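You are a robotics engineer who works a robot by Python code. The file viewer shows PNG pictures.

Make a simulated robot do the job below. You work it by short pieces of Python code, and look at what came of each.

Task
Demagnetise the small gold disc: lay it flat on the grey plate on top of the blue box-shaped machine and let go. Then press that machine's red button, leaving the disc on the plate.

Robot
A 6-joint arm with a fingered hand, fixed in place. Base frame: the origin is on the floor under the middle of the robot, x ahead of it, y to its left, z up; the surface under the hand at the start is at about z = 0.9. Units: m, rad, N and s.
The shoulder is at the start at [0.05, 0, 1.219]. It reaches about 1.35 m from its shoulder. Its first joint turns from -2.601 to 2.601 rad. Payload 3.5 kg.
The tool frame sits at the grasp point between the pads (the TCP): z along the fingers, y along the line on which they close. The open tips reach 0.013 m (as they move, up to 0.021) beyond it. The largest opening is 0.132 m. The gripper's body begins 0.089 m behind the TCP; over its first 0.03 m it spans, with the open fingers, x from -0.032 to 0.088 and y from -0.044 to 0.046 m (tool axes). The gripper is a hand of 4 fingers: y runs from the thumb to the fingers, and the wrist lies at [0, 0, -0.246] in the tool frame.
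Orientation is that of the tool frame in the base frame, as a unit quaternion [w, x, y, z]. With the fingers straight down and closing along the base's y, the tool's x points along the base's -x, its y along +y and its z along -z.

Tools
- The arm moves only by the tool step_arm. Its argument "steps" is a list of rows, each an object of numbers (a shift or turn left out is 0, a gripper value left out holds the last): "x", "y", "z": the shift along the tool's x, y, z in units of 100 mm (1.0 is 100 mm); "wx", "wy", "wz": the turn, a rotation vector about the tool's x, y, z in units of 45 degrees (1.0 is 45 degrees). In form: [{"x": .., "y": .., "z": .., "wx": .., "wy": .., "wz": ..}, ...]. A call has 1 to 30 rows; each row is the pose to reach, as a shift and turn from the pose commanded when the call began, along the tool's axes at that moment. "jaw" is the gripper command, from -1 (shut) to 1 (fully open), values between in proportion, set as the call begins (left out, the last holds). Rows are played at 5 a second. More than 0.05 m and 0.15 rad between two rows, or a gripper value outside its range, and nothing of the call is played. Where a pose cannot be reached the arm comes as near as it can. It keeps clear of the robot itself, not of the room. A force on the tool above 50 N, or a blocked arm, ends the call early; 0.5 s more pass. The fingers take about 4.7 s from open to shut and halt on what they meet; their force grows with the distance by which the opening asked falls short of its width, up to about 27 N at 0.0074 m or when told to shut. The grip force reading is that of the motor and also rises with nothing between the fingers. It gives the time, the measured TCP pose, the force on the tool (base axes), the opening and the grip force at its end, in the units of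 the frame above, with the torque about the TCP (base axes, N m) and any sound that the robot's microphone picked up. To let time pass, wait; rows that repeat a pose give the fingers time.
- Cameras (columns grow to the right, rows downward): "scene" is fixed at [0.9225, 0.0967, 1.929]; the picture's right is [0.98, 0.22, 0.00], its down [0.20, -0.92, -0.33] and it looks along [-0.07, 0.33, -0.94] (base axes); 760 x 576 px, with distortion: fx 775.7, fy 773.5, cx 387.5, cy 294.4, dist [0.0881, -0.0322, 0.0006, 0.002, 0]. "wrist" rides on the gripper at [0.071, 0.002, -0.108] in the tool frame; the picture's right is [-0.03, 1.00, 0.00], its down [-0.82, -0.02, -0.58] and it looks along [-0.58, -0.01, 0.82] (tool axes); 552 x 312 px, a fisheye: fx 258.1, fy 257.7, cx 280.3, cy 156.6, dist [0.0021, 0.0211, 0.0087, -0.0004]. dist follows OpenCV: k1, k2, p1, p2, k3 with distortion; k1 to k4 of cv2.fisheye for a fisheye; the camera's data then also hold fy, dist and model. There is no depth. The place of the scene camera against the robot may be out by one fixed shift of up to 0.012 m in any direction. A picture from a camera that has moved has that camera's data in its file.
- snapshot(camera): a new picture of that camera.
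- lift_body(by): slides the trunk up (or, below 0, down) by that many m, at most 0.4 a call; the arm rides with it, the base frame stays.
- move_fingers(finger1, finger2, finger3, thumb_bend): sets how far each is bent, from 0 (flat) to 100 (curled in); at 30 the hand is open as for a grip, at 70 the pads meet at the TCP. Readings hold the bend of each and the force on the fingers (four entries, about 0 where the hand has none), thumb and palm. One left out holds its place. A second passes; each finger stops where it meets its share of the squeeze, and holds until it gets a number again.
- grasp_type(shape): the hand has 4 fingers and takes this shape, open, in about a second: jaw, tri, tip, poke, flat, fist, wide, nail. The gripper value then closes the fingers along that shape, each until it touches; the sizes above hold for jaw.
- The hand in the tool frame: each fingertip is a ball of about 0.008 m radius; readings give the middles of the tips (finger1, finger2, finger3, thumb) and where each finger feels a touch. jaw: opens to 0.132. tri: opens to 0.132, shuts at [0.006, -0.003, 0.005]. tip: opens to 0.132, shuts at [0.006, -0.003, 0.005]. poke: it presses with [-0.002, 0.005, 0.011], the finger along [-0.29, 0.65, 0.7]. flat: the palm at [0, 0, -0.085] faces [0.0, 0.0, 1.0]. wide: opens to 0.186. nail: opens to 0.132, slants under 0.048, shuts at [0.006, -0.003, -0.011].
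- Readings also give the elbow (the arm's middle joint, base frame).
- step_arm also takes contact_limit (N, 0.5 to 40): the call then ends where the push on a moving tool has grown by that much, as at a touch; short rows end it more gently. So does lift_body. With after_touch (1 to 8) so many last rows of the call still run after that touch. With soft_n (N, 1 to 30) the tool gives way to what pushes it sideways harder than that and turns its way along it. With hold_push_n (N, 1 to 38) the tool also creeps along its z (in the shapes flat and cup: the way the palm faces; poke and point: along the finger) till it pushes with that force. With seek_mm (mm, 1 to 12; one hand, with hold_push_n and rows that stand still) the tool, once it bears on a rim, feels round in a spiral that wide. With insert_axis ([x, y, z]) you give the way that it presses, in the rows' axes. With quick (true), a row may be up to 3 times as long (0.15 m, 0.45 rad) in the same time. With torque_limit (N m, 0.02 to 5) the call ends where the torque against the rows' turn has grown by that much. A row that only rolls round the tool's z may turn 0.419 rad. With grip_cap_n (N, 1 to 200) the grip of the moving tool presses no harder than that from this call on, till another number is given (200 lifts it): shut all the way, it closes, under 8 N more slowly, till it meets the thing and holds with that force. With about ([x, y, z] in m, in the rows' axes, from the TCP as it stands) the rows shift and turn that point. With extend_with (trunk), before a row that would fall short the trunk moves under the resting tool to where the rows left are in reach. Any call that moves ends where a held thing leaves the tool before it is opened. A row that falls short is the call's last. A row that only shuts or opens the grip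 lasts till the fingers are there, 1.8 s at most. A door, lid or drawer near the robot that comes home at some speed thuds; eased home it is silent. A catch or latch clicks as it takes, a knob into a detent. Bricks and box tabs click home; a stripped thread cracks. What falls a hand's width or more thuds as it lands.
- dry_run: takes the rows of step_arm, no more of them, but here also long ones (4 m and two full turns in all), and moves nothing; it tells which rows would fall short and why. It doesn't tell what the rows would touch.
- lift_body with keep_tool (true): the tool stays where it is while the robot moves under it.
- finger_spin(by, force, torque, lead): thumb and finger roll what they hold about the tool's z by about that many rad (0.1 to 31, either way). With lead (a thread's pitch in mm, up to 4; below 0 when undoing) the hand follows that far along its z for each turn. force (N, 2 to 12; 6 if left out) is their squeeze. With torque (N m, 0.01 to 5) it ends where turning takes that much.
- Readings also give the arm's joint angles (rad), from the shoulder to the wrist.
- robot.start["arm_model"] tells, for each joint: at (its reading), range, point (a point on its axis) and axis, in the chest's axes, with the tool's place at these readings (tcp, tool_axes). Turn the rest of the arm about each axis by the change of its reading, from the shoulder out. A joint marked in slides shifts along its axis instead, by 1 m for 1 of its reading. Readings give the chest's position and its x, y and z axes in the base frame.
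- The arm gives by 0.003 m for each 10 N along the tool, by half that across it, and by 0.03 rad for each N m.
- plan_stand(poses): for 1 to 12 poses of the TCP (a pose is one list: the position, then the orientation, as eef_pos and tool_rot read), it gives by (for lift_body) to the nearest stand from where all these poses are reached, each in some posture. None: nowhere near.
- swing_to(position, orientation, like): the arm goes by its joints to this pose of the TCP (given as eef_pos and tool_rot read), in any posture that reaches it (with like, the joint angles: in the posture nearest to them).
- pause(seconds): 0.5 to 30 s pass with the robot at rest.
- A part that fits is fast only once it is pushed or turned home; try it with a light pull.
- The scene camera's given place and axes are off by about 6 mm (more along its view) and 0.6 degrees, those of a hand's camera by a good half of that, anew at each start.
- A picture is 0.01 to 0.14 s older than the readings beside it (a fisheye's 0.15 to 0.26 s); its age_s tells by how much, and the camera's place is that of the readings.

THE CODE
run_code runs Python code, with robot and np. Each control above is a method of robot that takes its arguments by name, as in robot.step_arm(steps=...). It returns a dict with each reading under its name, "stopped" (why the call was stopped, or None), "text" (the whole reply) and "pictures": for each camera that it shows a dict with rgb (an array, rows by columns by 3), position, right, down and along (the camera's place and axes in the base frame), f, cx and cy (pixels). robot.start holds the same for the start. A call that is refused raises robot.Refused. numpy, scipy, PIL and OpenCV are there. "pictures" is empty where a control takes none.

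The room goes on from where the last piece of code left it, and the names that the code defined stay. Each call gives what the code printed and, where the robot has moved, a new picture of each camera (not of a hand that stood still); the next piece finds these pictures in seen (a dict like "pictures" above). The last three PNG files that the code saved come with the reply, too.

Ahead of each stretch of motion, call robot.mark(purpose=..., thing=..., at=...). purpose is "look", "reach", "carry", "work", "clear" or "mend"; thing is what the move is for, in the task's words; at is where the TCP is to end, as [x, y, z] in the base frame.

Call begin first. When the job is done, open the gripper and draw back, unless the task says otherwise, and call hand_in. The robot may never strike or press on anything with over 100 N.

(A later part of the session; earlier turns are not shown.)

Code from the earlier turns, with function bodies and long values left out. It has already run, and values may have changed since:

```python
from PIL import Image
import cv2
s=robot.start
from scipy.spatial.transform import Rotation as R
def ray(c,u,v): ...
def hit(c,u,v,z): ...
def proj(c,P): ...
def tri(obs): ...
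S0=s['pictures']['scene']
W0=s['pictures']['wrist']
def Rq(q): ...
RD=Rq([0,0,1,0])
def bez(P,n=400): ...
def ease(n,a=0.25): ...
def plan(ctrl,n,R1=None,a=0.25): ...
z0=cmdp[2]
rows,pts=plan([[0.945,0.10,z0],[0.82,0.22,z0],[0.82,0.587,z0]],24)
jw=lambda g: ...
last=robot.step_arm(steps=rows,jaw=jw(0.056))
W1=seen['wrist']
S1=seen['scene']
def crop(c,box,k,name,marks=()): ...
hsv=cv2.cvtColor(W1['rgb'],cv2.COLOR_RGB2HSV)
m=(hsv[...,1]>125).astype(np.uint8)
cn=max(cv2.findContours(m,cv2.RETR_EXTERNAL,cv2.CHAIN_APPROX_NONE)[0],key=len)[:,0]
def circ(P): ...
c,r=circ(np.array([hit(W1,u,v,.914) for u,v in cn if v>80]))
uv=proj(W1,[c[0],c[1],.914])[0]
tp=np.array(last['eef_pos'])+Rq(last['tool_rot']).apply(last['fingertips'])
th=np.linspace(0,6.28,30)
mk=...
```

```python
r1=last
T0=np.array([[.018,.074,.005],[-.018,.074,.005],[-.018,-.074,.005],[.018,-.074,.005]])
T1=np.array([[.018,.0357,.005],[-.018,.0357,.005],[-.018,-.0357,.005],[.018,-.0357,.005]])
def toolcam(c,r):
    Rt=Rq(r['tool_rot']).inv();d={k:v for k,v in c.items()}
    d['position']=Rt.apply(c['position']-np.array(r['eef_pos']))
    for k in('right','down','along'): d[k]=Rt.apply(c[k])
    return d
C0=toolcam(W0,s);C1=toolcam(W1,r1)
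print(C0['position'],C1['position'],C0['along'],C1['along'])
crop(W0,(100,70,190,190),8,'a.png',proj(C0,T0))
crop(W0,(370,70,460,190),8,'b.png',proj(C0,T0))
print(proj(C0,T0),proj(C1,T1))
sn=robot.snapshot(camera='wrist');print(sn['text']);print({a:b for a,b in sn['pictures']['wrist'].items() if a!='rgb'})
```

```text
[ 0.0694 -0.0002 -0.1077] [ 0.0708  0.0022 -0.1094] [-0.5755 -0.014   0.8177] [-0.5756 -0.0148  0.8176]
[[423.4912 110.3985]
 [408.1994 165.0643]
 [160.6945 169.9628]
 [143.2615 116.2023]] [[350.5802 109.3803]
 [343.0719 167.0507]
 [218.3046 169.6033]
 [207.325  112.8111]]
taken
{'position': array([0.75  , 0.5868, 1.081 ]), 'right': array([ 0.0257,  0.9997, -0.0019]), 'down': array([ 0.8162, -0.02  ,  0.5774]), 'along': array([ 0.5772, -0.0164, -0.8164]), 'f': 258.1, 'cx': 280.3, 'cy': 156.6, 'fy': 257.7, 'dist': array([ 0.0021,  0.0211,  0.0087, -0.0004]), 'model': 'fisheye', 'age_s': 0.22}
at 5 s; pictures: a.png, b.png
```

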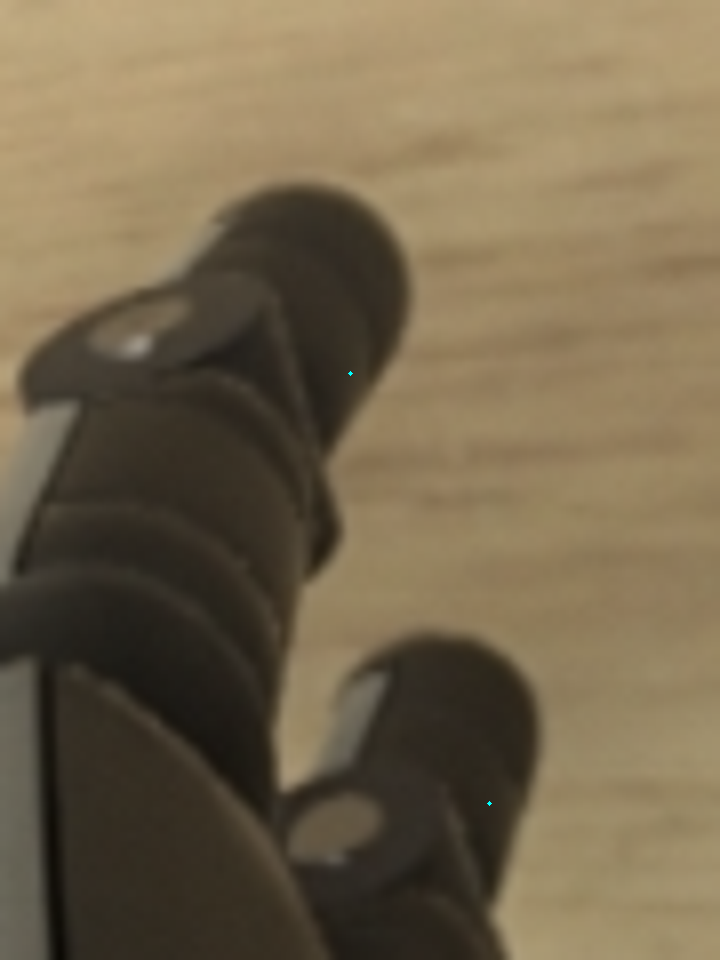

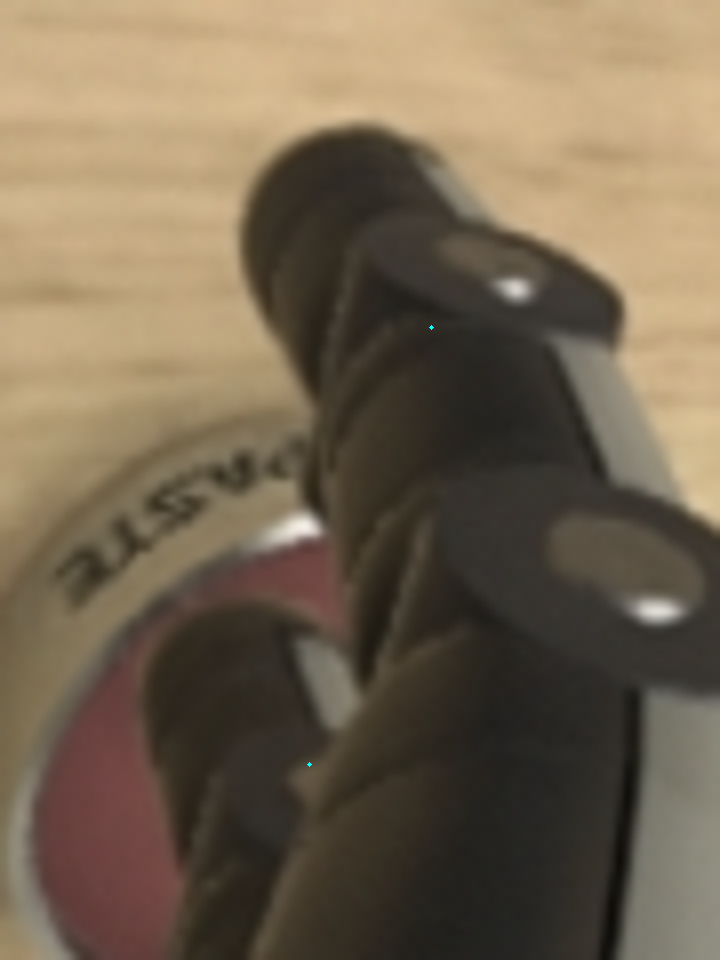

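```python
from scipy.optimize import least_squares
obs0=np.array([[413.5,99.3],[399.9,157.0],[154.1,161.4],[137.0,106.4]])
obs1=np.array([[345.0,97.0],[338.7,157.5],[212.3,160.3],[201.2,100.8]])
NOM=np.array([0.071,0.002,-0.108])
def adj(x):
    d=dict(C1);d['position']=NOM+x[:3];Q=R.from_rotvec(x[3:])
    for k in('right','down','along'): d[k]=Q.apply(C1[k])
    return d
def res(x):
    d=adj(x);return np.r_[(proj(d,T0)-obs0).ravel()/.7,(proj(d,T1)-obs1).ravel()/.7,x[:3]/.004,x[3:]/.006]
fx=least_squares(res,np.zeros(6),x_scale=.001,diff_step=None);X=fx.x;print(X,res(X))
def fixw(c,r):
    Rt=Rq(r['tool_rot']);d=dict(c);d['position']=c['position']+Rt.apply(X[:3]);Q=R.from_rotvec(Rt.apply(X[3:]))
    for k in('right','down','along'): d[k]=Q.apply(c[k])
    d['tcp']=c['position']-Rt.apply(NOM)
    return d
F1=fixw(W1,r1);F0=fixw(W0,s);print(F1['tcp'],F0['tcp'])
for z in (.905,.91,.914,.92):
    P=np.array([hit(F1,u,v,z) for u,v in cn if v>80]);print(z,circ(P))
print(tri([(F1,*uv),(S0,391.7,202.8)]))
print('btn',tri([(F1,18.5,258.3),(S0,471.2,484.6)]))
print('stripe',tri([(F1,47.7,271.5),(S0,497,452.3)]))
print('green',tri([(F1,191,226),(S0,458.5,256.3)]))
print('anvil',tri([(F1,312,248),(S0,492.5,188.5)]))
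print('knot',tri([(F1,259.5,6.5),(S0,353.3,200.3)]),tri([(F1,87.5,76),(S0,350.5,303.2)]),tri([(F1,509,87),(S0,419,75.3)]))
```

```text
[-0.0061  0.0031 -0.0038  0.0012  0.0035 -0.0009] [ 0.3949  0.8273  0.3099 -1.4334 -0.5295 -0.8481 -0.5833  0.7542  0.1066
  0.7491 -0.2372 -0.2789  0.3497 -0.7701  0.158   0.7714 -1.5323  0.7842
 -0.944   0.1966  0.579  -0.1539]
[0.8212 0.5846 0.9731] [ 0.9549 -0.1454  0.9721]
0.905 (array([0.8215, 0.5773]), np.float64(0.02084920075334687))
0.91 (array([0.8197, 0.5777]), np.float64(0.02026935453895462))
0.914 (array([0.8183, 0.5779]), np.float64(0.019805477567467027))
0.92 (array([0.8161, 0.5784]), np.float64(0.019109662110207266))
(array([0.8186, 0.5805, 0.9211]), [array([3.3, 3.8]), array([-2.1,  1.2])])
btn (array([0.9981, 0.2114, 0.9808]), [array([0.2, 0.3]), array([-0.4,  0.1])])
stripe (array([1.0221, 0.256 , 0.9775]), [array([0.2, 0.2]), array([-0.3,  0.1])])
green (array([0.9283, 0.5086, 0.9469]), [array([2.4, 2.1]), array([-1.6,  1.4])])
anvil (array([0.9563, 0.6169, 0.9498]), [array([3.6, 1.9]), array([-1.2,  2.5])])
knot (array([0.7631, 0.5771, 0.9152]), [array([1.3, 3.3]), array([-1.6,  0.2])]) (array([0.7957, 0.4261, 0.9061]), [array([0.6, 1.1]), array([-0.8,  0.1])]) (array([0.8128, 0.8248, 0.8857]), [array([ 1.3, -0.6]), array([0.5, 0.9])])
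at 5 s; pictures: none, as the robot has not moved
```

```python
cmdp=np.array([0.8212,0.5847,0.9725])
rows,pts=plan([[0.8185,0.578,0.96],[0.8185,0.578,0.926]],6,a=.4)
robot.mark(purpose="reach",thing="small gold disc",at=[0.8185,0.578,0.915])
last=robot.step_arm(steps=rows)
print(last['text'])
```

```text
time: 5.4
eef_pos: [0.8208, 0.5844, 0.9718]
tool_rot: [0.001, 0.0, 1.0, 0.0]
force: [0.4, -0.6, 0.1]
wrist_torque: [0.04, -0.03, 0.01]
finger_gap: 0.0557
finger_force: 0.1
shape: jaw
bend: [53.0, 53.0, 53.0, 53.0]
finger forces: [0.0, 0.0, 0.1, 0.0, 0.0, 0.1]
fingertips: [[0.018, 0.0354, 0.0054], [-0.018, 0.0355, 0.0046], [-0.019, -0.0358, 0.0053], [0.0184, -0.0359, 0.0045]]
joint angles: [-0.649, 0.0, 0.222, 0.267, 0.0, -1.571, -0.922]
elbow: [0.7431, 0.5243, 1.2211]
out of reach, approached as far as the arm can: row 1 (row 1: the arm can't take that pose from this posture; short by 0.003 m and 0.0 rad)
joints allow a turn about the tool's z of: [3.84, -2.094]
trunk travel left (down, up): [-0.884, 0.086]
chest position: [-0.0001, 0.0001, 1.2185]
chest axes: [[1.0, 0.0, 0.0], [0.0, 1.0, 0.0], [0.0, 0.0, 1.0]]
at 5 s; pictures: scene, wrist
```

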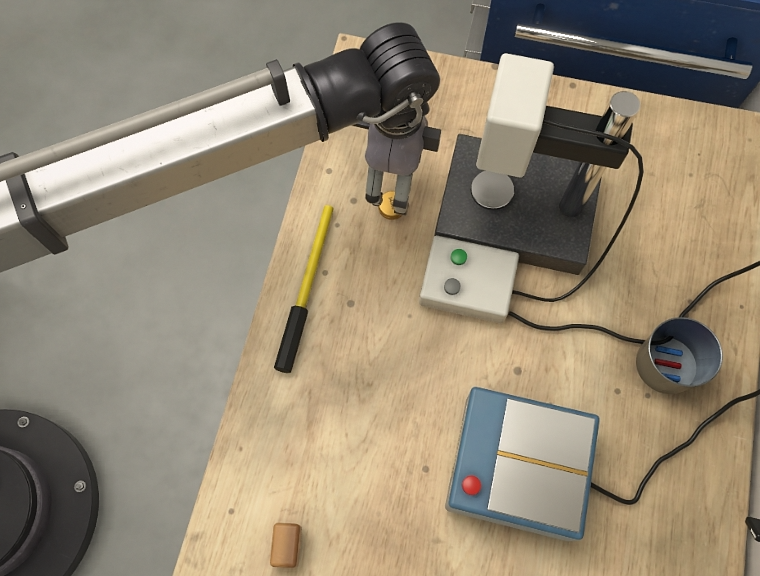

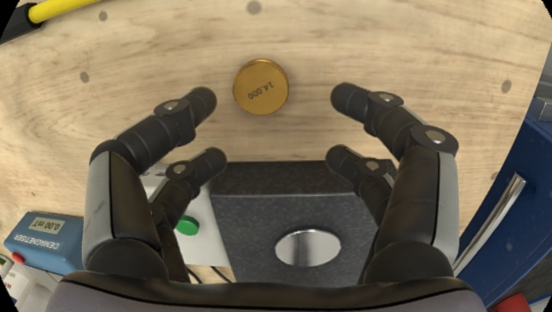

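```python
W2=seen['wrist'];r2=last;F2=fixw(W2,r2);print(F2['tcp'],W2['age_s'])
def disc_cn(W,box):
    hsv=cv2.cvtColor(W['rgb'],cv2.COLOR_RGB2HSV)
    m=np.zeros(hsv.shape[:2],np.uint8);sl=(slice(box[1],box[3]),slice(box[0],box[2]))
    m[sl]=((hsv[...,1]>135)&(hsv[...,2]>80))[sl]
    return max(cv2.findContours(m,cv2.RETR_EXTERNAL,cv2.CHAIN_APPROX_NONE)[0],key=len)[:,0]
for W in (last['pictures'].get('wrist'),W2,robot.snapshot(camera='wrist')['pictures']['wrist']):
    if W is None: continue
    F=fixw(W,r2);cn2=disc_cn(W,(225,50,300,125))
    c,r=circ(np.array([hit(F,u,v,.914) for u,v in cn2 if v>80]));print(c,r,F['tcp'])
uv=proj(F2,[*c,.914])[0]
print(tri([(F2,*uv),(S0,391.7,202.8)]))
print('knot',tri([(F2,253.7,7.3),(S0,353.3,200.3)]),tri([(F2,84.5,77),(S0,350.5,303.2)]),tri([(F2,506,86),(S0,419,75.3)]))
crop(W2,(0,190,130,312),8,'b.png')
```

```text
[0.821  0.5846 0.9731] 0.212
[0.8182 0.5738] 0.019494424148125182 [0.821  0.5846 0.9731]
[0.8182 0.5738] 0.019494651722201106 [0.821  0.5846 0.9731]
(array([0.818 , 0.5776, 0.9253]), [array([4.6, 5.4]), array([-2.9,  1.6])])
knot (array([0.7636, 0.5742, 0.9211]), [array([1.7, 4.1]), array([-2. ,  0.2])]) (array([0.7957, 0.4251, 0.9088]), [array([0.8, 1.5]), array([-1.1,  0.1])]) (array([0.813 , 0.8275, 0.8802]), [array([ 2.2, -1. ]), array([0.9, 1.6])])
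at 5 s; pictures: b.png
```

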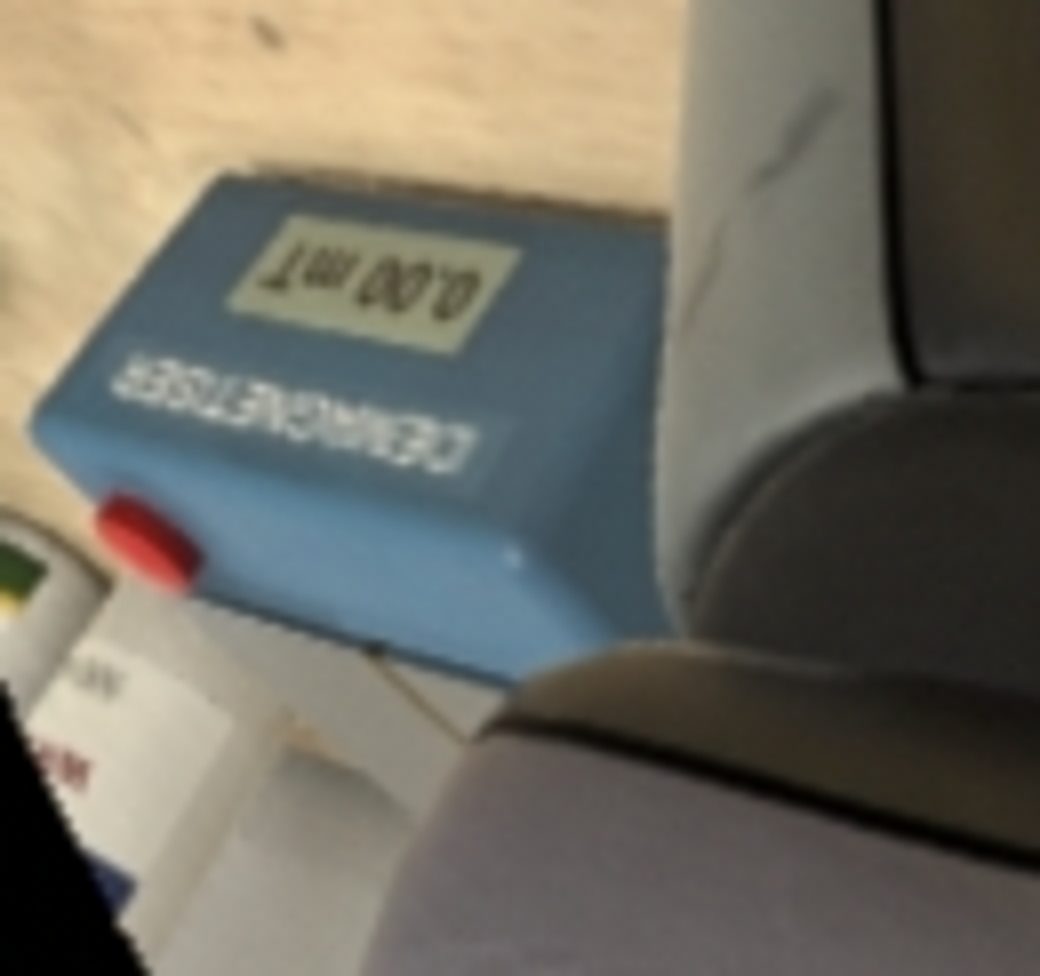

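```python
cmdp=np.array([0.821,0.5846,0.9725])
rows,pts=plan([[0.8183,0.574,0.9725]],2,a=.5)
robot.mark(purpose="reach",thing="small gold disc",at=[0.8183,0.574,0.915])
last=robot.step_arm(steps=rows)
print(last['eef_pos'],last['stopped'],'out of reach' in last['text'])
if abs(last['eef_pos'][1]-0.574)<0.004:
    last=robot.lift_body(by=-0.046)
print(last['text'])
```

```text
[0.8168, 0.5741, 0.973] None False
time: 7.3
eef_pos: [0.8174, 0.5756, 0.9263]
tool_rot: [0.001, 0.0, 1.0, 0.0]
force: [0.1, -0.4, -0.2]
wrist_torque: [0.0, -0.03, -0.01]
finger_gap: 0.0557
finger_force: 0.1
shape: jaw
bend: [53.0, 53.0, 53.0, 53.0]
finger forces: [0.0, 0.0, 0.0, 0.1, 0.0, 0.0]
fingertips: [[0.018, 0.0354, 0.0054], [-0.018, 0.0355, 0.0046], [-0.019, -0.0358, 0.0053], [0.0184, -0.0359, 0.0045]]
joint angles: [-0.642, 0.0, 0.216, 0.262, 0.0, -1.571, -0.929]
elbow: [0.7367, 0.5143, 1.1724]
trunk travel left (down, up): [-0.838, 0.132]
chest position: [-0.0005, 0.0004, 1.1732]
chest axes: [[1.0, 0.0, 0.0001], [0.0, 1.0, 0.0001], [-0.0001, -0.0001, 1.0]]
at 7 s; pictures: scene, wrist
```

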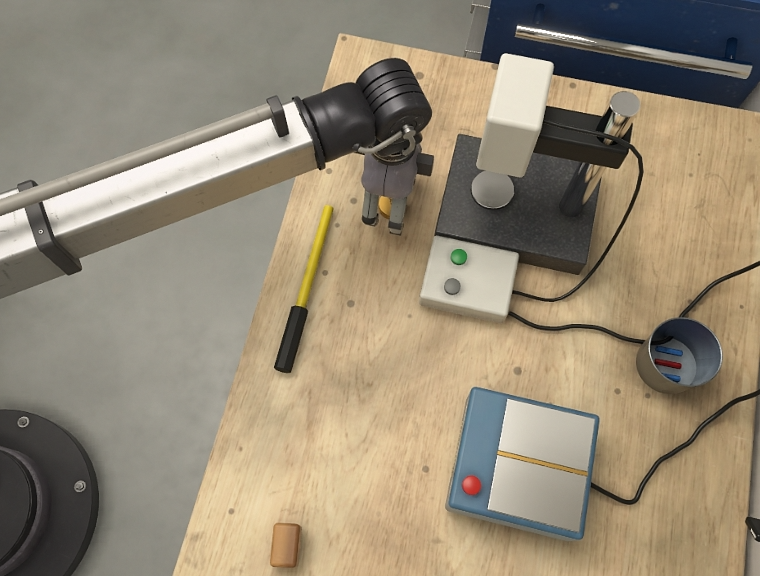

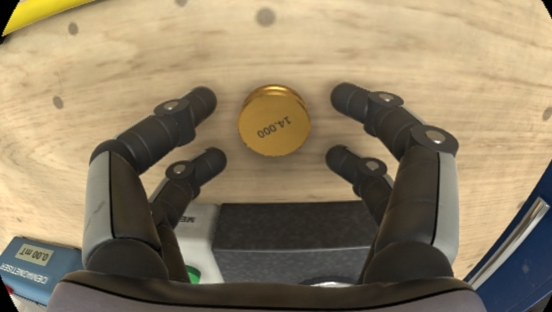

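```python
W3=seen['wrist'];r3=last;F3=fixw(W3,r3);print(F3['tcp'],W3['age_s'])
cn3=disc_cn(W3,(230,78,318,162))
for z in (.905,.91,.914,.92):
    print(z,circ(np.array([hit(F3,u,v,z) for u,v in cn3 if v>112])),circ(np.array([hit(F2,u,v,z) for u,v in cn2 if v>80])))
def blob(W,u,v,r=10):
    g=cv2.GaussianBlur(W['rgb'][...,0].astype(float),(0,0),1);u0,v0=int(u)-r,max(0,int(v)-r)
    p=g[v0:int(v)+r+1,u0:int(u)+r+1];t=(p.min()+np.percentile(p,80))/2;w=np.clip(t-p,0,4)
    yy,xx=np.mgrid[:p.shape[0],:p.shape[1]];return u0+(w*xx).sum()/w.sum(),v0+(w*yy).sum()/w.sum()
for a,b in [((253.7,7.3),(265,17)),((84.5,77),(57,102)),((103,16),(73,28))]:
    print(tri([(F2,*blob(W2,*a)),(F3,*blob(W3,*b,13))]))
crop(W3,(170,40,390,200),6,'a.png')
```

```text
[0.8174 0.5745 0.9265] 0.237
0.905 (array([0.8238, 0.5737]), np.float64(0.021347836654286266)) (array([0.8214, 0.573 ]), np.float64(0.020521957001132393))
0.91 (array([0.8212, 0.5739]), np.float64(0.020546421879419824)) (array([0.8196, 0.5734]), np.float64(0.019951231846176216))
0.914 (array([0.819 , 0.5741]), np.float64(0.019905290059522435)) (array([0.8182, 0.5738]), np.float64(0.019494651722201106))
0.92 (array([0.8158, 0.5744]), np.float64(0.018943592329678172)) (array([0.816 , 0.5744]), np.float64(0.01880978153624135))
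(array([0.7613, 0.5725, 0.9145]), [array([-0.1,  0.2]), array([ 0.2, -0.2])])
(array([0.7947, 0.4215, 0.9056]), [array([0.2, 0.3]), array([-0.3, -0.3])])
(array([0.7475, 0.4543, 0.9044]), [array([0.1, 0.3]), array([-0.2, -0.4])])
at 7 s; pictures: a.png
```

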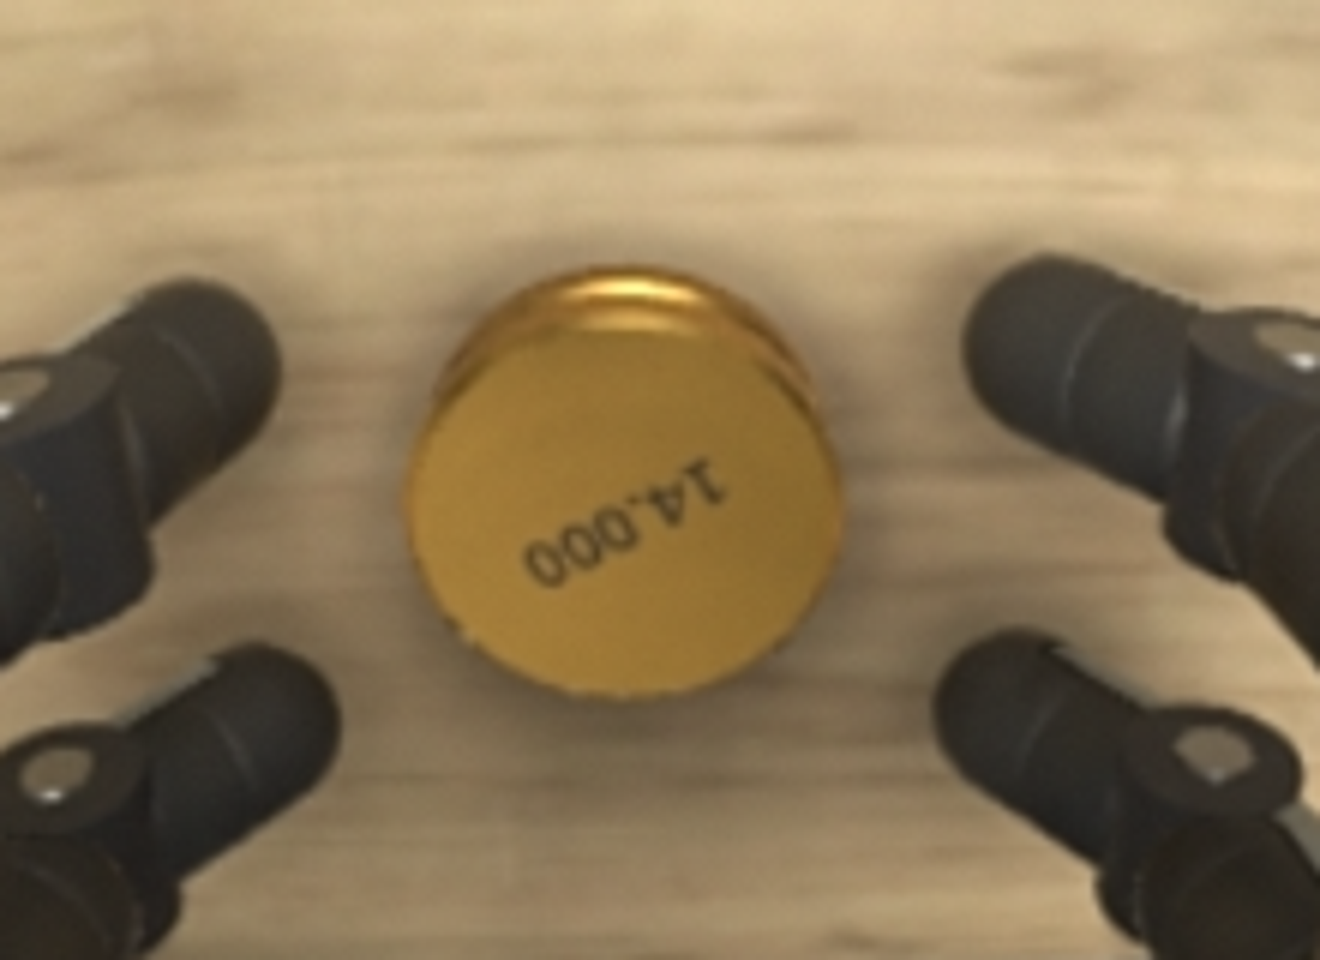

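```python
robot.mark(purpose="reach",thing="small gold disc",at=[0.8175,0.5745,0.9145])
last=robot.lift_body(by=-0.012,contact_limit=2.0)
print(last['text'])
```

```text
time: 8.5
eef_pos: [0.8168, 0.5746, 0.9148]
tool_rot: [0.001, 0.0, 1.0, 0.0]
force: [-0.6, 0.6, 0.0]
wrist_torque: [0.0, 0.0, 0.0]
finger_gap: 0.0557
finger_force: 0.0
shape: jaw
bend: [53.0, 53.0, 53.0, 53.0]
finger forces: [0.0, 0.0, 0.0, 0.1, 0.0, 0.0]
fingertips: [[0.018, 0.0354, 0.0054], [-0.018, 0.0355, 0.0046], [-0.019, -0.0358, 0.0053], [0.0184, -0.0359, 0.0045]]
joint angles: [-0.642, 0.0, 0.216, 0.262, 0.0, -1.571, -0.929]
elbow: [0.7399, 0.5119, 1.1561]
trunk travel left (down, up): [-0.826, 0.144]
chest position: [-0.0004, -0.0006, 1.1622]
chest axes: [[1.0, 0.0, 0.0], [0.0, 1.0, -0.0001], [0.0, 0.0001, 1.0]]
at 9 s; pictures: scene, wrist
```

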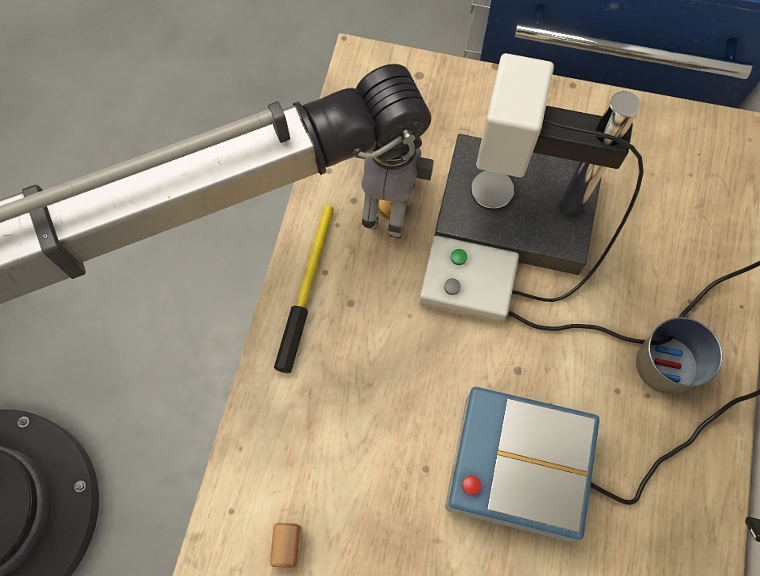

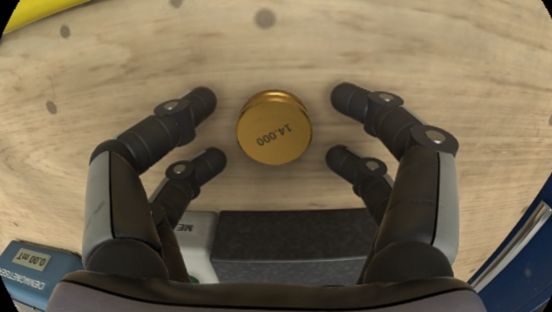

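```python
robot.mark(purpose="reach",thing="small gold disc",at=[0.8175,0.5745,0.9145])
last=robot.step_arm(steps=[{}],jaw=-1,grip_cap_n=12)
print(last['text'])
```

```text
time: 10.5
eef_pos: [0.8169, 0.5746, 0.9149]
tool_rot: [0.001, 0.0, 1.0, 0.0]
force: [0.2, 0.1, 0.3]
mean force: [-0.03, 0.02, 0.04]
wrist_torque: [-0.01, -0.03, 0.03]
finger_gap: 0.0213
finger_force: 8.2
shape: jaw
bend: [66.0, 64.0, 63.0, 64.0]
finger forces: [6.0, 6.9, 8.1, 0.0, 5.0, 0.0]
fingertips: [[0.0175, 0.0162, 0.0049], [-0.0177, 0.0183, 0.0052], [-0.0185, -0.0184, 0.0045], [0.0193, -0.017, 0.0037]]
touch: [[0.0142, 0.0128, 0.0049], [-0.0151, 0.0149, 0.005], [-0.015, -0.0154, 0.0056], [0.0143, -0.0131, 0.004]]
joint angles: [-0.642, 0.0, 0.216, 0.262, 0.0, -1.571, -0.929]
elbow: [0.7377, 0.5168, 1.1588]
joints allow a turn about the tool's z of: [3.84, -2.094]
trunk travel left (down, up): [-0.826, 0.144]
chest position: [-0.0003, -0.0006, 1.1624]
chest axes: [[1.0, 0.0, -0.0001], [0.0, 1.0, -0.0001], [0.0001, 0.0001, 1.0]]
at 11 s; pictures: scene, wrist
```

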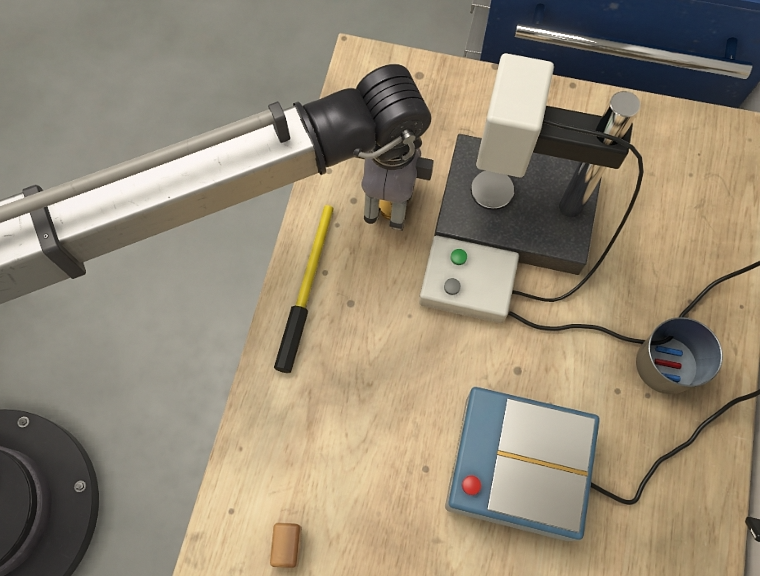

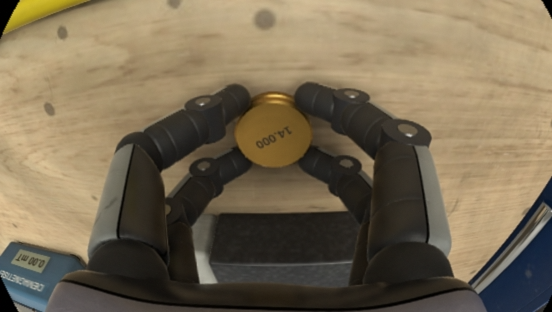

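```python
W4=seen['wrist'];r4=last
robot.mark(purpose="carry",thing="small gold disc",at=[0.8172,0.5745,1.02])
last=robot.lift_body(by=0.105)
print(last['text'])
```

```text
time: 12.3
eef_pos: [0.8172, 0.5751, 1.0192]
tool_rot: [0.001, 0.0, 1.0, 0.0]
force: [0.5, 1.0, -2.0]
wrist_torque: [-0.03, 0.02, -0.02]
finger_gap: 0.0215
finger_force: 11.5
shape: jaw
bend: [66.0, 65.0, 63.0, 64.0]
finger forces: [9.6, 10.7, 12.5, 0.0, 9.0, 0.0]
fingertips: [[0.0172, 0.0153, 0.0036], [-0.0178, 0.0171, 0.0045], [-0.0185, -0.0184, 0.0045], [0.0187, -0.0161, 0.0037]]
touch: [[0.0141, 0.0116, 0.0044], [-0.0149, 0.014, 0.0055], [-0.0147, -0.0151, 0.0052], [0.0142, -0.0133, 0.0041]]
joint angles: [-0.642, 0.0, 0.216, 0.262, 0.0, -1.571, -0.929]
elbow: [0.7369, 0.5149, 1.2653]
trunk travel left (down, up): [-0.931, 0.039]
chest position: [0.0005, 0.0008, 1.2665]
chest axes: [[1.0, 0.0, -0.0002], [0.0, 1.0, -0.0002], [0.0002, 0.0002, 1.0]]
at 12 s; pictures: scene, wrist
```

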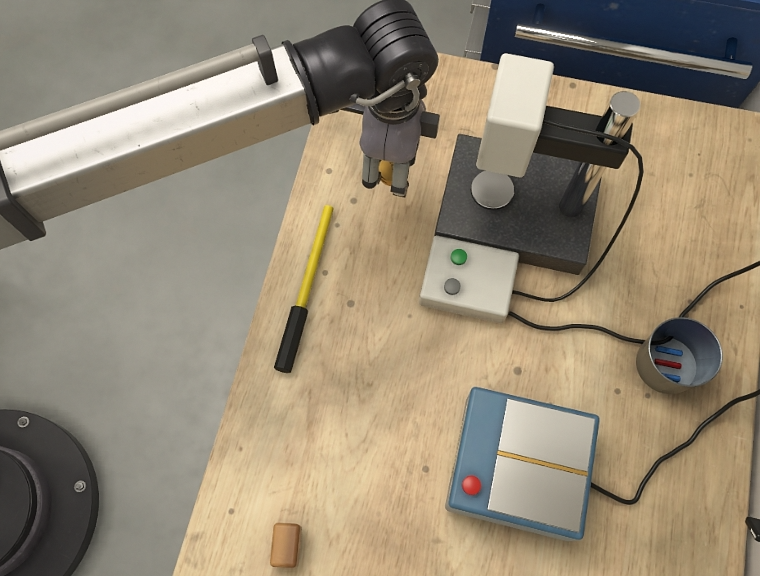

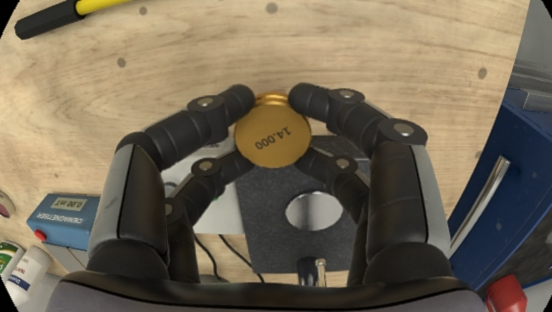

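```python
print('btn',tri([(F2,17,258),(S0,471.2,484.6)]))
print('stripe',tri([(F2,46,271.5),(S0,497,452.3)]))
pc=np.mean([hit(S0,u,v,.978) for u,v in [(507,398.5),(594,418.7),(578.3,531.5),(487.4,508)]],0);print(pc,hit(S0,497,452.3,.978))
cmdp=np.array([0.8173,0.5746,1.0195])
for n in (15,16,17,18):
    rows,pts=plan([[0.86,0.37,1.0195],[1.076,0.250,1.0195]],n,a=.3)
    print(n,robot.dry_run(steps=rows)['text'].split('\n')[0])
print(pts)
```

```text
btn (array([0.9972, 0.2108, 0.9815]), [array([0.8, 0.8]), array([-1.2,  0.4])])
stripe (array([1.0211, 0.2551, 0.9787]), [array([0.7, 0.7]), array([-1.1,  0.5])])
[1.0761 0.2559 0.978 ] [1.0224 0.2561 0.978 ]
15 every row is in reach
16 every row is in reach
17 every row is in reach
18 every row is in reach
[[0.8182 0.5703 1.0195]
 [0.8211 0.5578 1.0195]
 [0.8265 0.5382 1.0195]
 [0.8345 0.5137 1.0195]
 [0.8455 0.4864 1.0195]
 [0.8588 0.459  1.0195]
 [0.8739 0.4327 1.0195]
 [0.8909 0.4074 1.0195]
 [0.9096 0.3834 1.0195]
 [0.9298 0.3607 1.0195]
 [0.9514 0.3392 1.0195]
 [0.9742 0.3191 1.0195]
 [0.9981 0.3002 1.0195]
 [1.022  0.2832 1.0195]
 [1.0437 0.269  1.0195]
 [1.061  0.2586 1.0195]
 [1.0722 0.2522 1.0195]
 [1.076  0.25   1.0195]]
at 12 s; pictures: scene, wrist
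```

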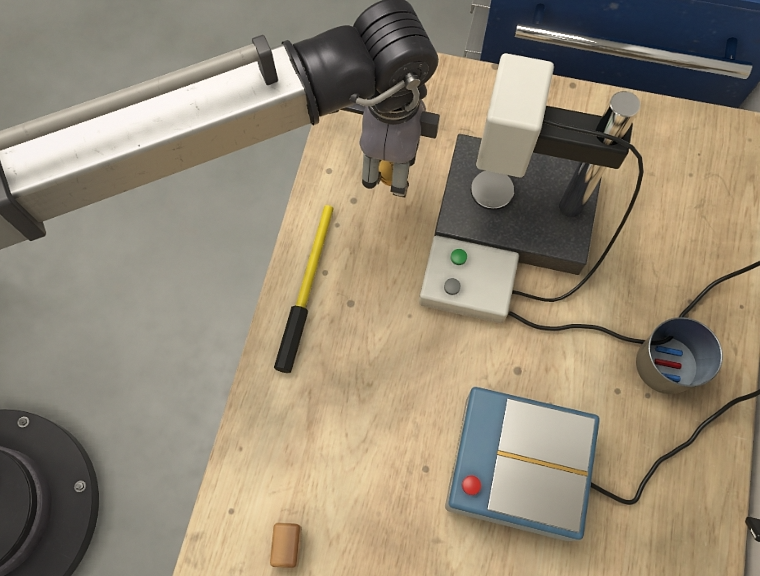

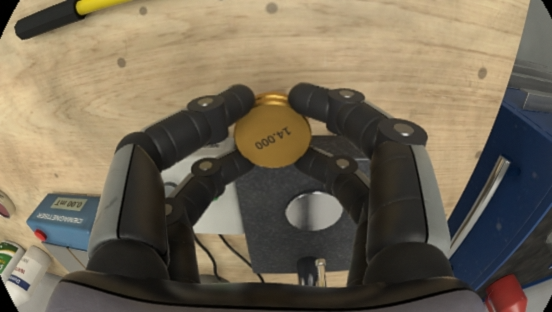

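```python
rows,pts=plan([[0.86,0.37,1.0195],[1.075,0.250,1.0195]],17,a=.3)
robot.mark(purpose="carry",thing="small gold disc",at=[1.075,0.250,0.992])
last=robot.step_arm(steps=rows)
print(last['text'])
```

```text
time: 16.3
eef_pos: [1.0755, 0.249, 1.0198]
tool_rot: [0.001, 0.0, 1.0, 0.0]
force: [0.2, -0.2, -1.3]
wrist_torque: [0.03, -0.03, -0.01]
finger_gap: 0.0215
finger_force: 12.1
shape: jaw
bend: [66.0, 65.0, 64.0, 64.0]
finger forces: [9.7, 10.8, 12.8, 0.0, 8.8, 0.1]
fingertips: [[0.0172, 0.0153, 0.0036], [-0.0178, 0.0171, 0.0045], [-0.0185, -0.0184, 0.0045], [0.0187, -0.0161, 0.0037]]
touch: [[0.014, 0.0119, 0.0035], [-0.0147, 0.0134, 0.0048], [-0.0152, -0.0148, 0.0049], [0.0145, -0.0133, 0.0038]]
joint angles: [-0.239, 0.0, 0.267, 0.307, 0.0, -1.571, -1.332]
elbow: [0.9771, 0.2227, 1.2671]
joints allow a turn about the tool's z of: [4.189, -1.571]
trunk travel left (down, up): [-0.931, 0.039]
chest position: [0.0005, 0.0006, 1.2665]
chest axes: [[1.0, 0.0, -0.0002], [0.0, 1.0, 0.0], [0.0002, 0.0, 1.0]]
at 16 s; pictures: scene, wrist
```

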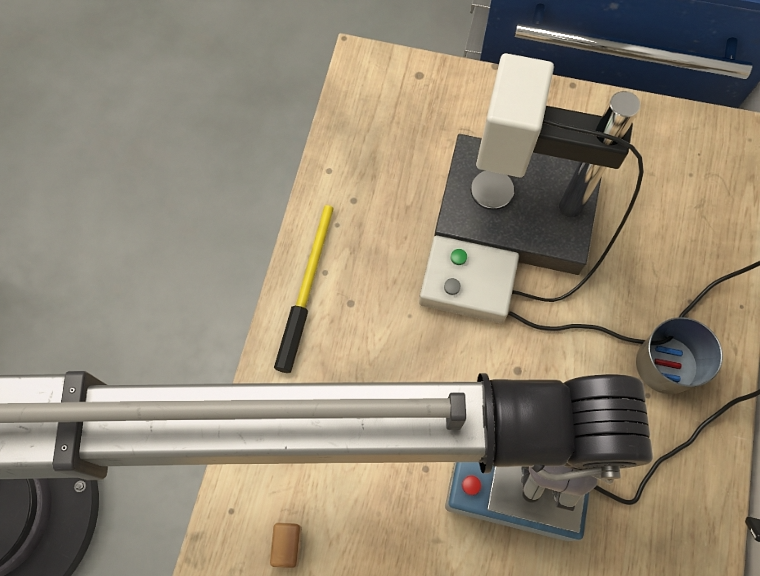

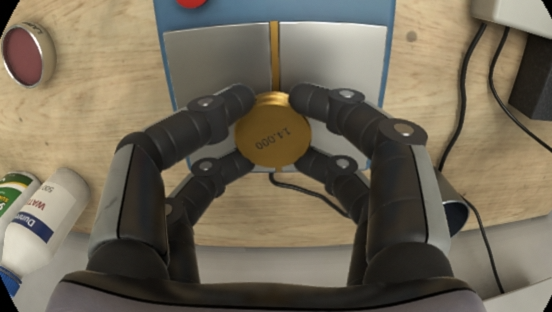

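```python
W5=seen['wrist'];r5=last;F5=fixw(W5,r5);print(F5['tcp'])
for z in (.965,.97,.975,.98):
    a,b=hit(F5,163,32,z),hit(F5,386.5,26.5,z);c,d=hit(S0,487.4,508,z),hit(S0,507,398.5,z)
    print(z,a,b,np.linalg.norm(a-b),np.linalg.norm(c-d),c,d,hit(F5,274,21,z),hit(F5,274,168,z))
crop(W5,(145,0,405,190),5,'a.png')
```

```text
[1.0764 0.2506 1.0201]
0.965 [1.0258 0.1779 0.965 ] [1.0267 0.3245 0.965 ] 0.14658087905882577 0.13550327952041738 [1.0233 0.1912 0.965 ] [1.0249 0.3267 0.965 ] [1.0259 0.2515 0.965 ] [1.1397 0.2475 0.965 ]
0.97 [1.0254 0.1802 0.97  ] [1.0263 0.3224 0.97  ] 0.1421866632641285 0.13480046168058119 [1.0228 0.1907 0.97  ] [1.0243 0.3255 0.97  ] [1.0254 0.2517 0.97  ] [1.1359 0.2477 0.97  ]
0.975 [1.0249 0.1825 0.975 ] [1.0258 0.3203 0.975 ] 0.1377924474694312 0.134097643840745 [1.0223 0.1902 0.975 ] [1.0238 0.3243 0.975 ] [1.025  0.2518 0.975 ] [1.132 0.248 0.975]
0.98 [1.0245 0.1849 0.98  ] [1.0253 0.3183 0.98  ] 0.1333982316747339 0.1333948260009088 [1.0217 0.1898 0.98  ] [1.0233 0.3231 0.98  ] [1.0245 0.2519 0.98  ] [1.1282 0.2482 0.98  ]
at 16 s; pictures: a.png
```

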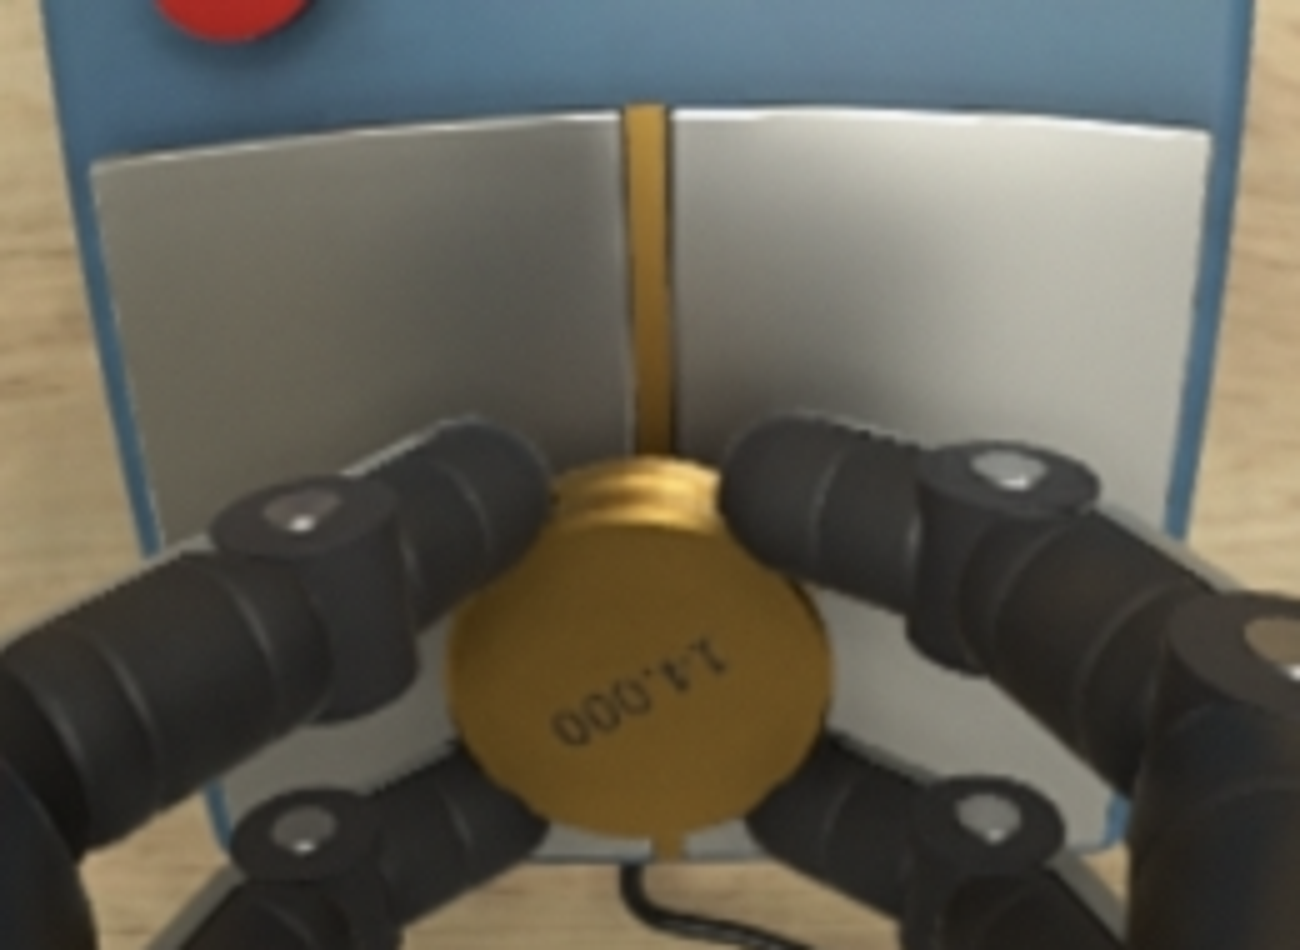

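```python
robot.mark(purpose="carry",thing="small gold disc",at=[1.076,0.250,0.994])
last=robot.lift_body(by=-0.029,contact_limit=2.0)
print(last['text'])
```

```text
time: 18.7
eef_pos: [1.0732, 0.2509, 0.9934]
tool_rot: [0.001, 0.0, 1.0, 0.0]
force: [0.7, 0.3, -1.7]
wrist_torque: [-0.03, -0.02, 0.02]
finger_gap: 0.0218
finger_force: 12.3
shape: jaw
bend: [66.0, 64.0, 64.0, 64.0]
finger forces: [10.6, 11.4, 13.9, 0.0, 9.4, 0.1]
fingertips: [[0.0172, 0.0153, 0.0036], [-0.0178, 0.0185, 0.0045], [-0.0185, -0.0184, 0.0045], [0.0187, -0.0161, 0.0037]]
touch: [[0.0135, 0.0119, 0.004], [-0.0152, 0.014, 0.0051], [-0.0146, -0.0156, 0.0051], [0.0133, -0.0132, 0.0033]]
joint angles: [-0.239, 0.0, 0.267, 0.307, 0.0, -1.571, -1.332]
elbow: [0.9763, 0.2248, 1.2393]
trunk travel left (down, up): [-0.905, 0.065]
chest position: [-0.0001, -0.0007, 1.2405]
chest axes: [[1.0, 0.0, -0.0001], [0.0, 1.0, 0.0], [0.0001, 0.0, 1.0]]
stopped: the force on the tool changed by as much as was asked; the commanded pose is now the measured one
at 19 s; pictures: scene, wrist
```

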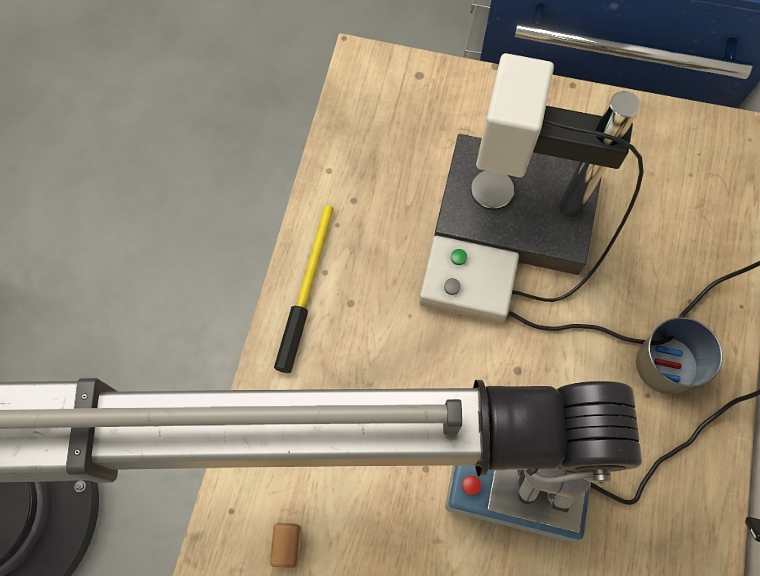

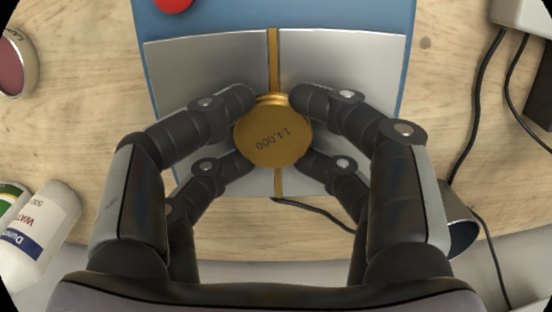

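```python
W6=seen['wrist'];r6=last;F6=fixw(W6,r6)
robot.mark(purpose="clear",thing="small gold disc",at=[1.075,0.250,1.027])
last=robot.step_arm(steps=[{}],jaw=jw(0.046))
print(last['text'])
if last['finger_gap']>0.038:
    last=robot.lift_body(by=0.033)
    print(last['text'])
```

```text
time: 20.1
eef_pos: [1.0732, 0.2509, 0.9936]
tool_rot: [0.001, 0.0, 1.0, 0.0]
force: [0.2, -0.5, -0.2]
mean force: [-0.23, 0.1, -0.32]
wrist_torque: [-0.02, 0.01, -0.03]
finger_gap: 0.0456
finger_force: 0.0
shape: jaw
bend: [56.0, 56.0, 56.0, 56.0]
finger forces: [0.0, 0.0, 0.1, 0.0, 0.1, 0.0]
fingertips: [[0.0183, 0.0315, 0.0052], [-0.0174, 0.0307, 0.0055], [-0.0183, -0.0316, 0.0051], [0.0189, -0.0296, 0.0052]]
joint angles: [-0.239, 0.0, 0.267, 0.307, 0.0, -1.571, -1.332]
elbow: [0.9798, 0.2276, 1.2392]
joints allow a turn about the tool's z of: [4.189, -1.571]
trunk travel left (down, up): [-0.905, 0.065]
chest position: [-0.0003, -0.0007, 1.2405]
chest axes: [[1.0, 0.0, 0.0], [0.0, 1.0, 0.0], [0.0, 0.0, 1.0]]
time: 21.2
eef_pos: [1.0761, 0.2499, 1.026]
tool_rot: [0.001, 0.0, 1.0, 0.0]
force: [-1.0, -0.2, 0.0]
wrist_torque: [-0.02, 0.0, 0.02]
finger_gap: 0.0458
finger_force: 0.1
shape: jaw
bend: [56.0, 56.0, 56.0, 56.0]
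finger forces: [0.1, 0.0, 0.1, 0.0, 0.0, 0.0]
fingertips: [[0.0183, 0.0315, 0.0052], [-0.0174, 0.0307, 0.0055], [-0.0183, -0.0316, 0.0051], [0.0189, -0.0296, 0.0052]]
joint angles: [-0.239, 0.0, 0.267, 0.307, 0.0, -1.571, -1.332]
elbow: [0.9774, 0.2269, 1.2715]
trunk travel left (down, up): [-0.938, 0.032]
chest position: [-0.001, 0.001, 1.2724]
chest axes: [[1.0, 0.0, -0.0001], [0.0, 1.0, 0.0], [0.0001, 0.0, 1.0]]
at 21 s; pictures: scene, wrist
```

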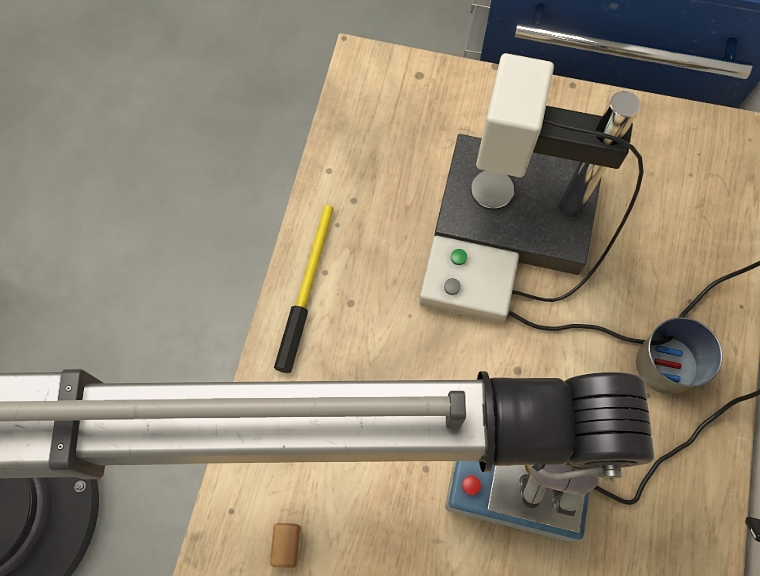

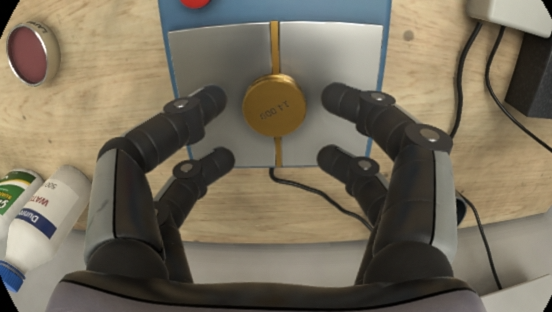

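```python
W7=seen['wrist'];r7=last;F7=fixw(W7,r7);print(F7['tcp'],F6['tcp'])
def red_cn(W,box):
    a=cv2.resize(W['rgb'],None,fx=4,fy=4,interpolation=cv2.INTER_CUBIC).astype(int)
    m=np.zeros(a.shape[:2],np.uint8);sl=(slice(box[1]*4,box[3]*4),slice(box[0]*4,box[2]*4))
    m[sl]=(a[...,0]-a[...,2]>40)[sl]
    return (max(cv2.findContours(m,cv2.RETR_EXTERNAL,cv2.CHAIN_APPROX_NONE)[0],key=len)[:,0]+.5)/4-.5
for z in (.98,.985,.99):
    print(z,[circ(np.array([hit(F,u,v,z) for u,v in red_cn(F,(150,0,215,25) if F is F6 else (170,0,220,20)) if v>1])) for F in (F5,F6,F7)],circ(np.array([hit(S0,u,v,z) for u,v in red_cn(S0,(458,470,485,498))])))
```

```text
[1.0753 0.2499 1.0263] [1.0756 0.249  0.9939]
0.98 [(array([1.001 , 0.2059]), np.float64(0.011450522711414701)), (array([1.001 , 0.2036]), np.float64(0.011672212364321075)), (array([1.0005, 0.2051]), np.float64(0.011448671432498232))] (array([0.9986, 0.2116]), np.float64(0.011207742202992995))
0.985 [(array([1.0013, 0.2075]), np.float64(0.011073335794322023)), (array([1.0014, 0.2056]), np.float64(0.011207511456743383)), (array([1.0008, 0.2067]), np.float64(0.011086345193002351))] (array([0.9982, 0.211 ]), np.float64(0.011148691927963276))
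0.99 [(array([1.0017, 0.2092]), np.float64(0.010696148877138217)), (array([1.0018, 0.2076]), np.float64(0.010742810549234306)), (array([1.0011, 0.2083]), np.float64(0.010724018953646738))] (array([0.9978, 0.2104]), np.float64(0.011089641652904082))
at 21 s; pictures: none, as the robot has not moved
```

```python
robot.mark(purpose="reach",thing="red button",at=[1.001,0.2065,1.0])
last=robot.grasp_type(shape='poke')
print(last['text'])
ft=np.array(last['fingertips']);tip=ft[np.argmax(ft[:,2])];print(tip)
cmdp=np.array([1.0753,0.2499,1.0263])
tgt=np.array([1.001,0.2065,1.0263])
if np.linalg.norm(tip[:2])>0.002: tgt[:2]-=RD.apply(tip)[:2]
rows,pts=plan([tgt],5,a=.4)
last=robot.step_arm(steps=rows)
print(last['text'])
```

```text
time: 22.8
eef_pos: [1.076, 0.2499, 1.026]
tool_rot: [0.001, 0.0, 1.0, 0.0]
force: [1.2, -1.0, -0.5]
wrist_torque: [0.0, 0.02, 0.02]
finger_gap: 0.0
finger_force: 0.1
shape: poke
bend: [78.0, 80.0, 82.0, 33.0]
finger forces: [0.1, 0.0, 0.1, 0.1, 0.0, 0.0]
fingertips: [[0.0185, 0.012, -0.0287], [-0.0187, 0.0105, -0.0326], [-0.0177, -0.008, -0.0309], [0.0021, 0.0012, 0.0037]]
joint angles: [-0.239, 0.0, 0.267, 0.307, 0.0, -1.571, -1.332]
elbow: [0.9789, 0.2249, 1.2742]
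trunk travel left (down, up): [-0.938, 0.032]
chest position: [-0.0011, 0.001, 1.2723]
chest axes: [[1.0, 0.0, 0.0], [0.0, 1.0, 0.0], [0.0, 0.0, 1.0]]
[0.0021 0.0012 0.0037]
time: 24.4
eef_pos: [1.0032, 0.2044, 1.027]
tool_rot: [0.001, 0.0, 1.0, 0.0]
force: [-0.1, -0.8, 0.2]
wrist_torque: [0.04, 0.0, 0.0]
finger_gap: 0.0
finger_force: 0.0
shape: poke
bend: [80.0, 81.0, 81.0, 31.0]
finger forces: [0.0, 0.0, 0.0, 0.0, 0.0, 0.0]
fingertips: [[0.0176, 0.0099, -0.0333], [-0.0177, 0.0104, -0.0328], [-0.0184, -0.0106, -0.0326], [-0.0001, -0.0007, 0.0051]]
joint angles: [-0.211, 0.0, 0.227, 0.267, 0.0, -1.571, -1.36]
elbow: [0.9051, 0.1836, 1.2706]
joints allow a turn about the tool's z of: [4.363, -1.571]
trunk travel left (down, up): [-0.938, 0.032]
chest position: [-0.0011, 0.001, 1.2723]
chest axes: [[1.0, 0.0, 0.0], [0.0, 1.0, 0.0], [0.0, 0.0, 1.0]]
at 24 s; pictures: scene, wrist
```

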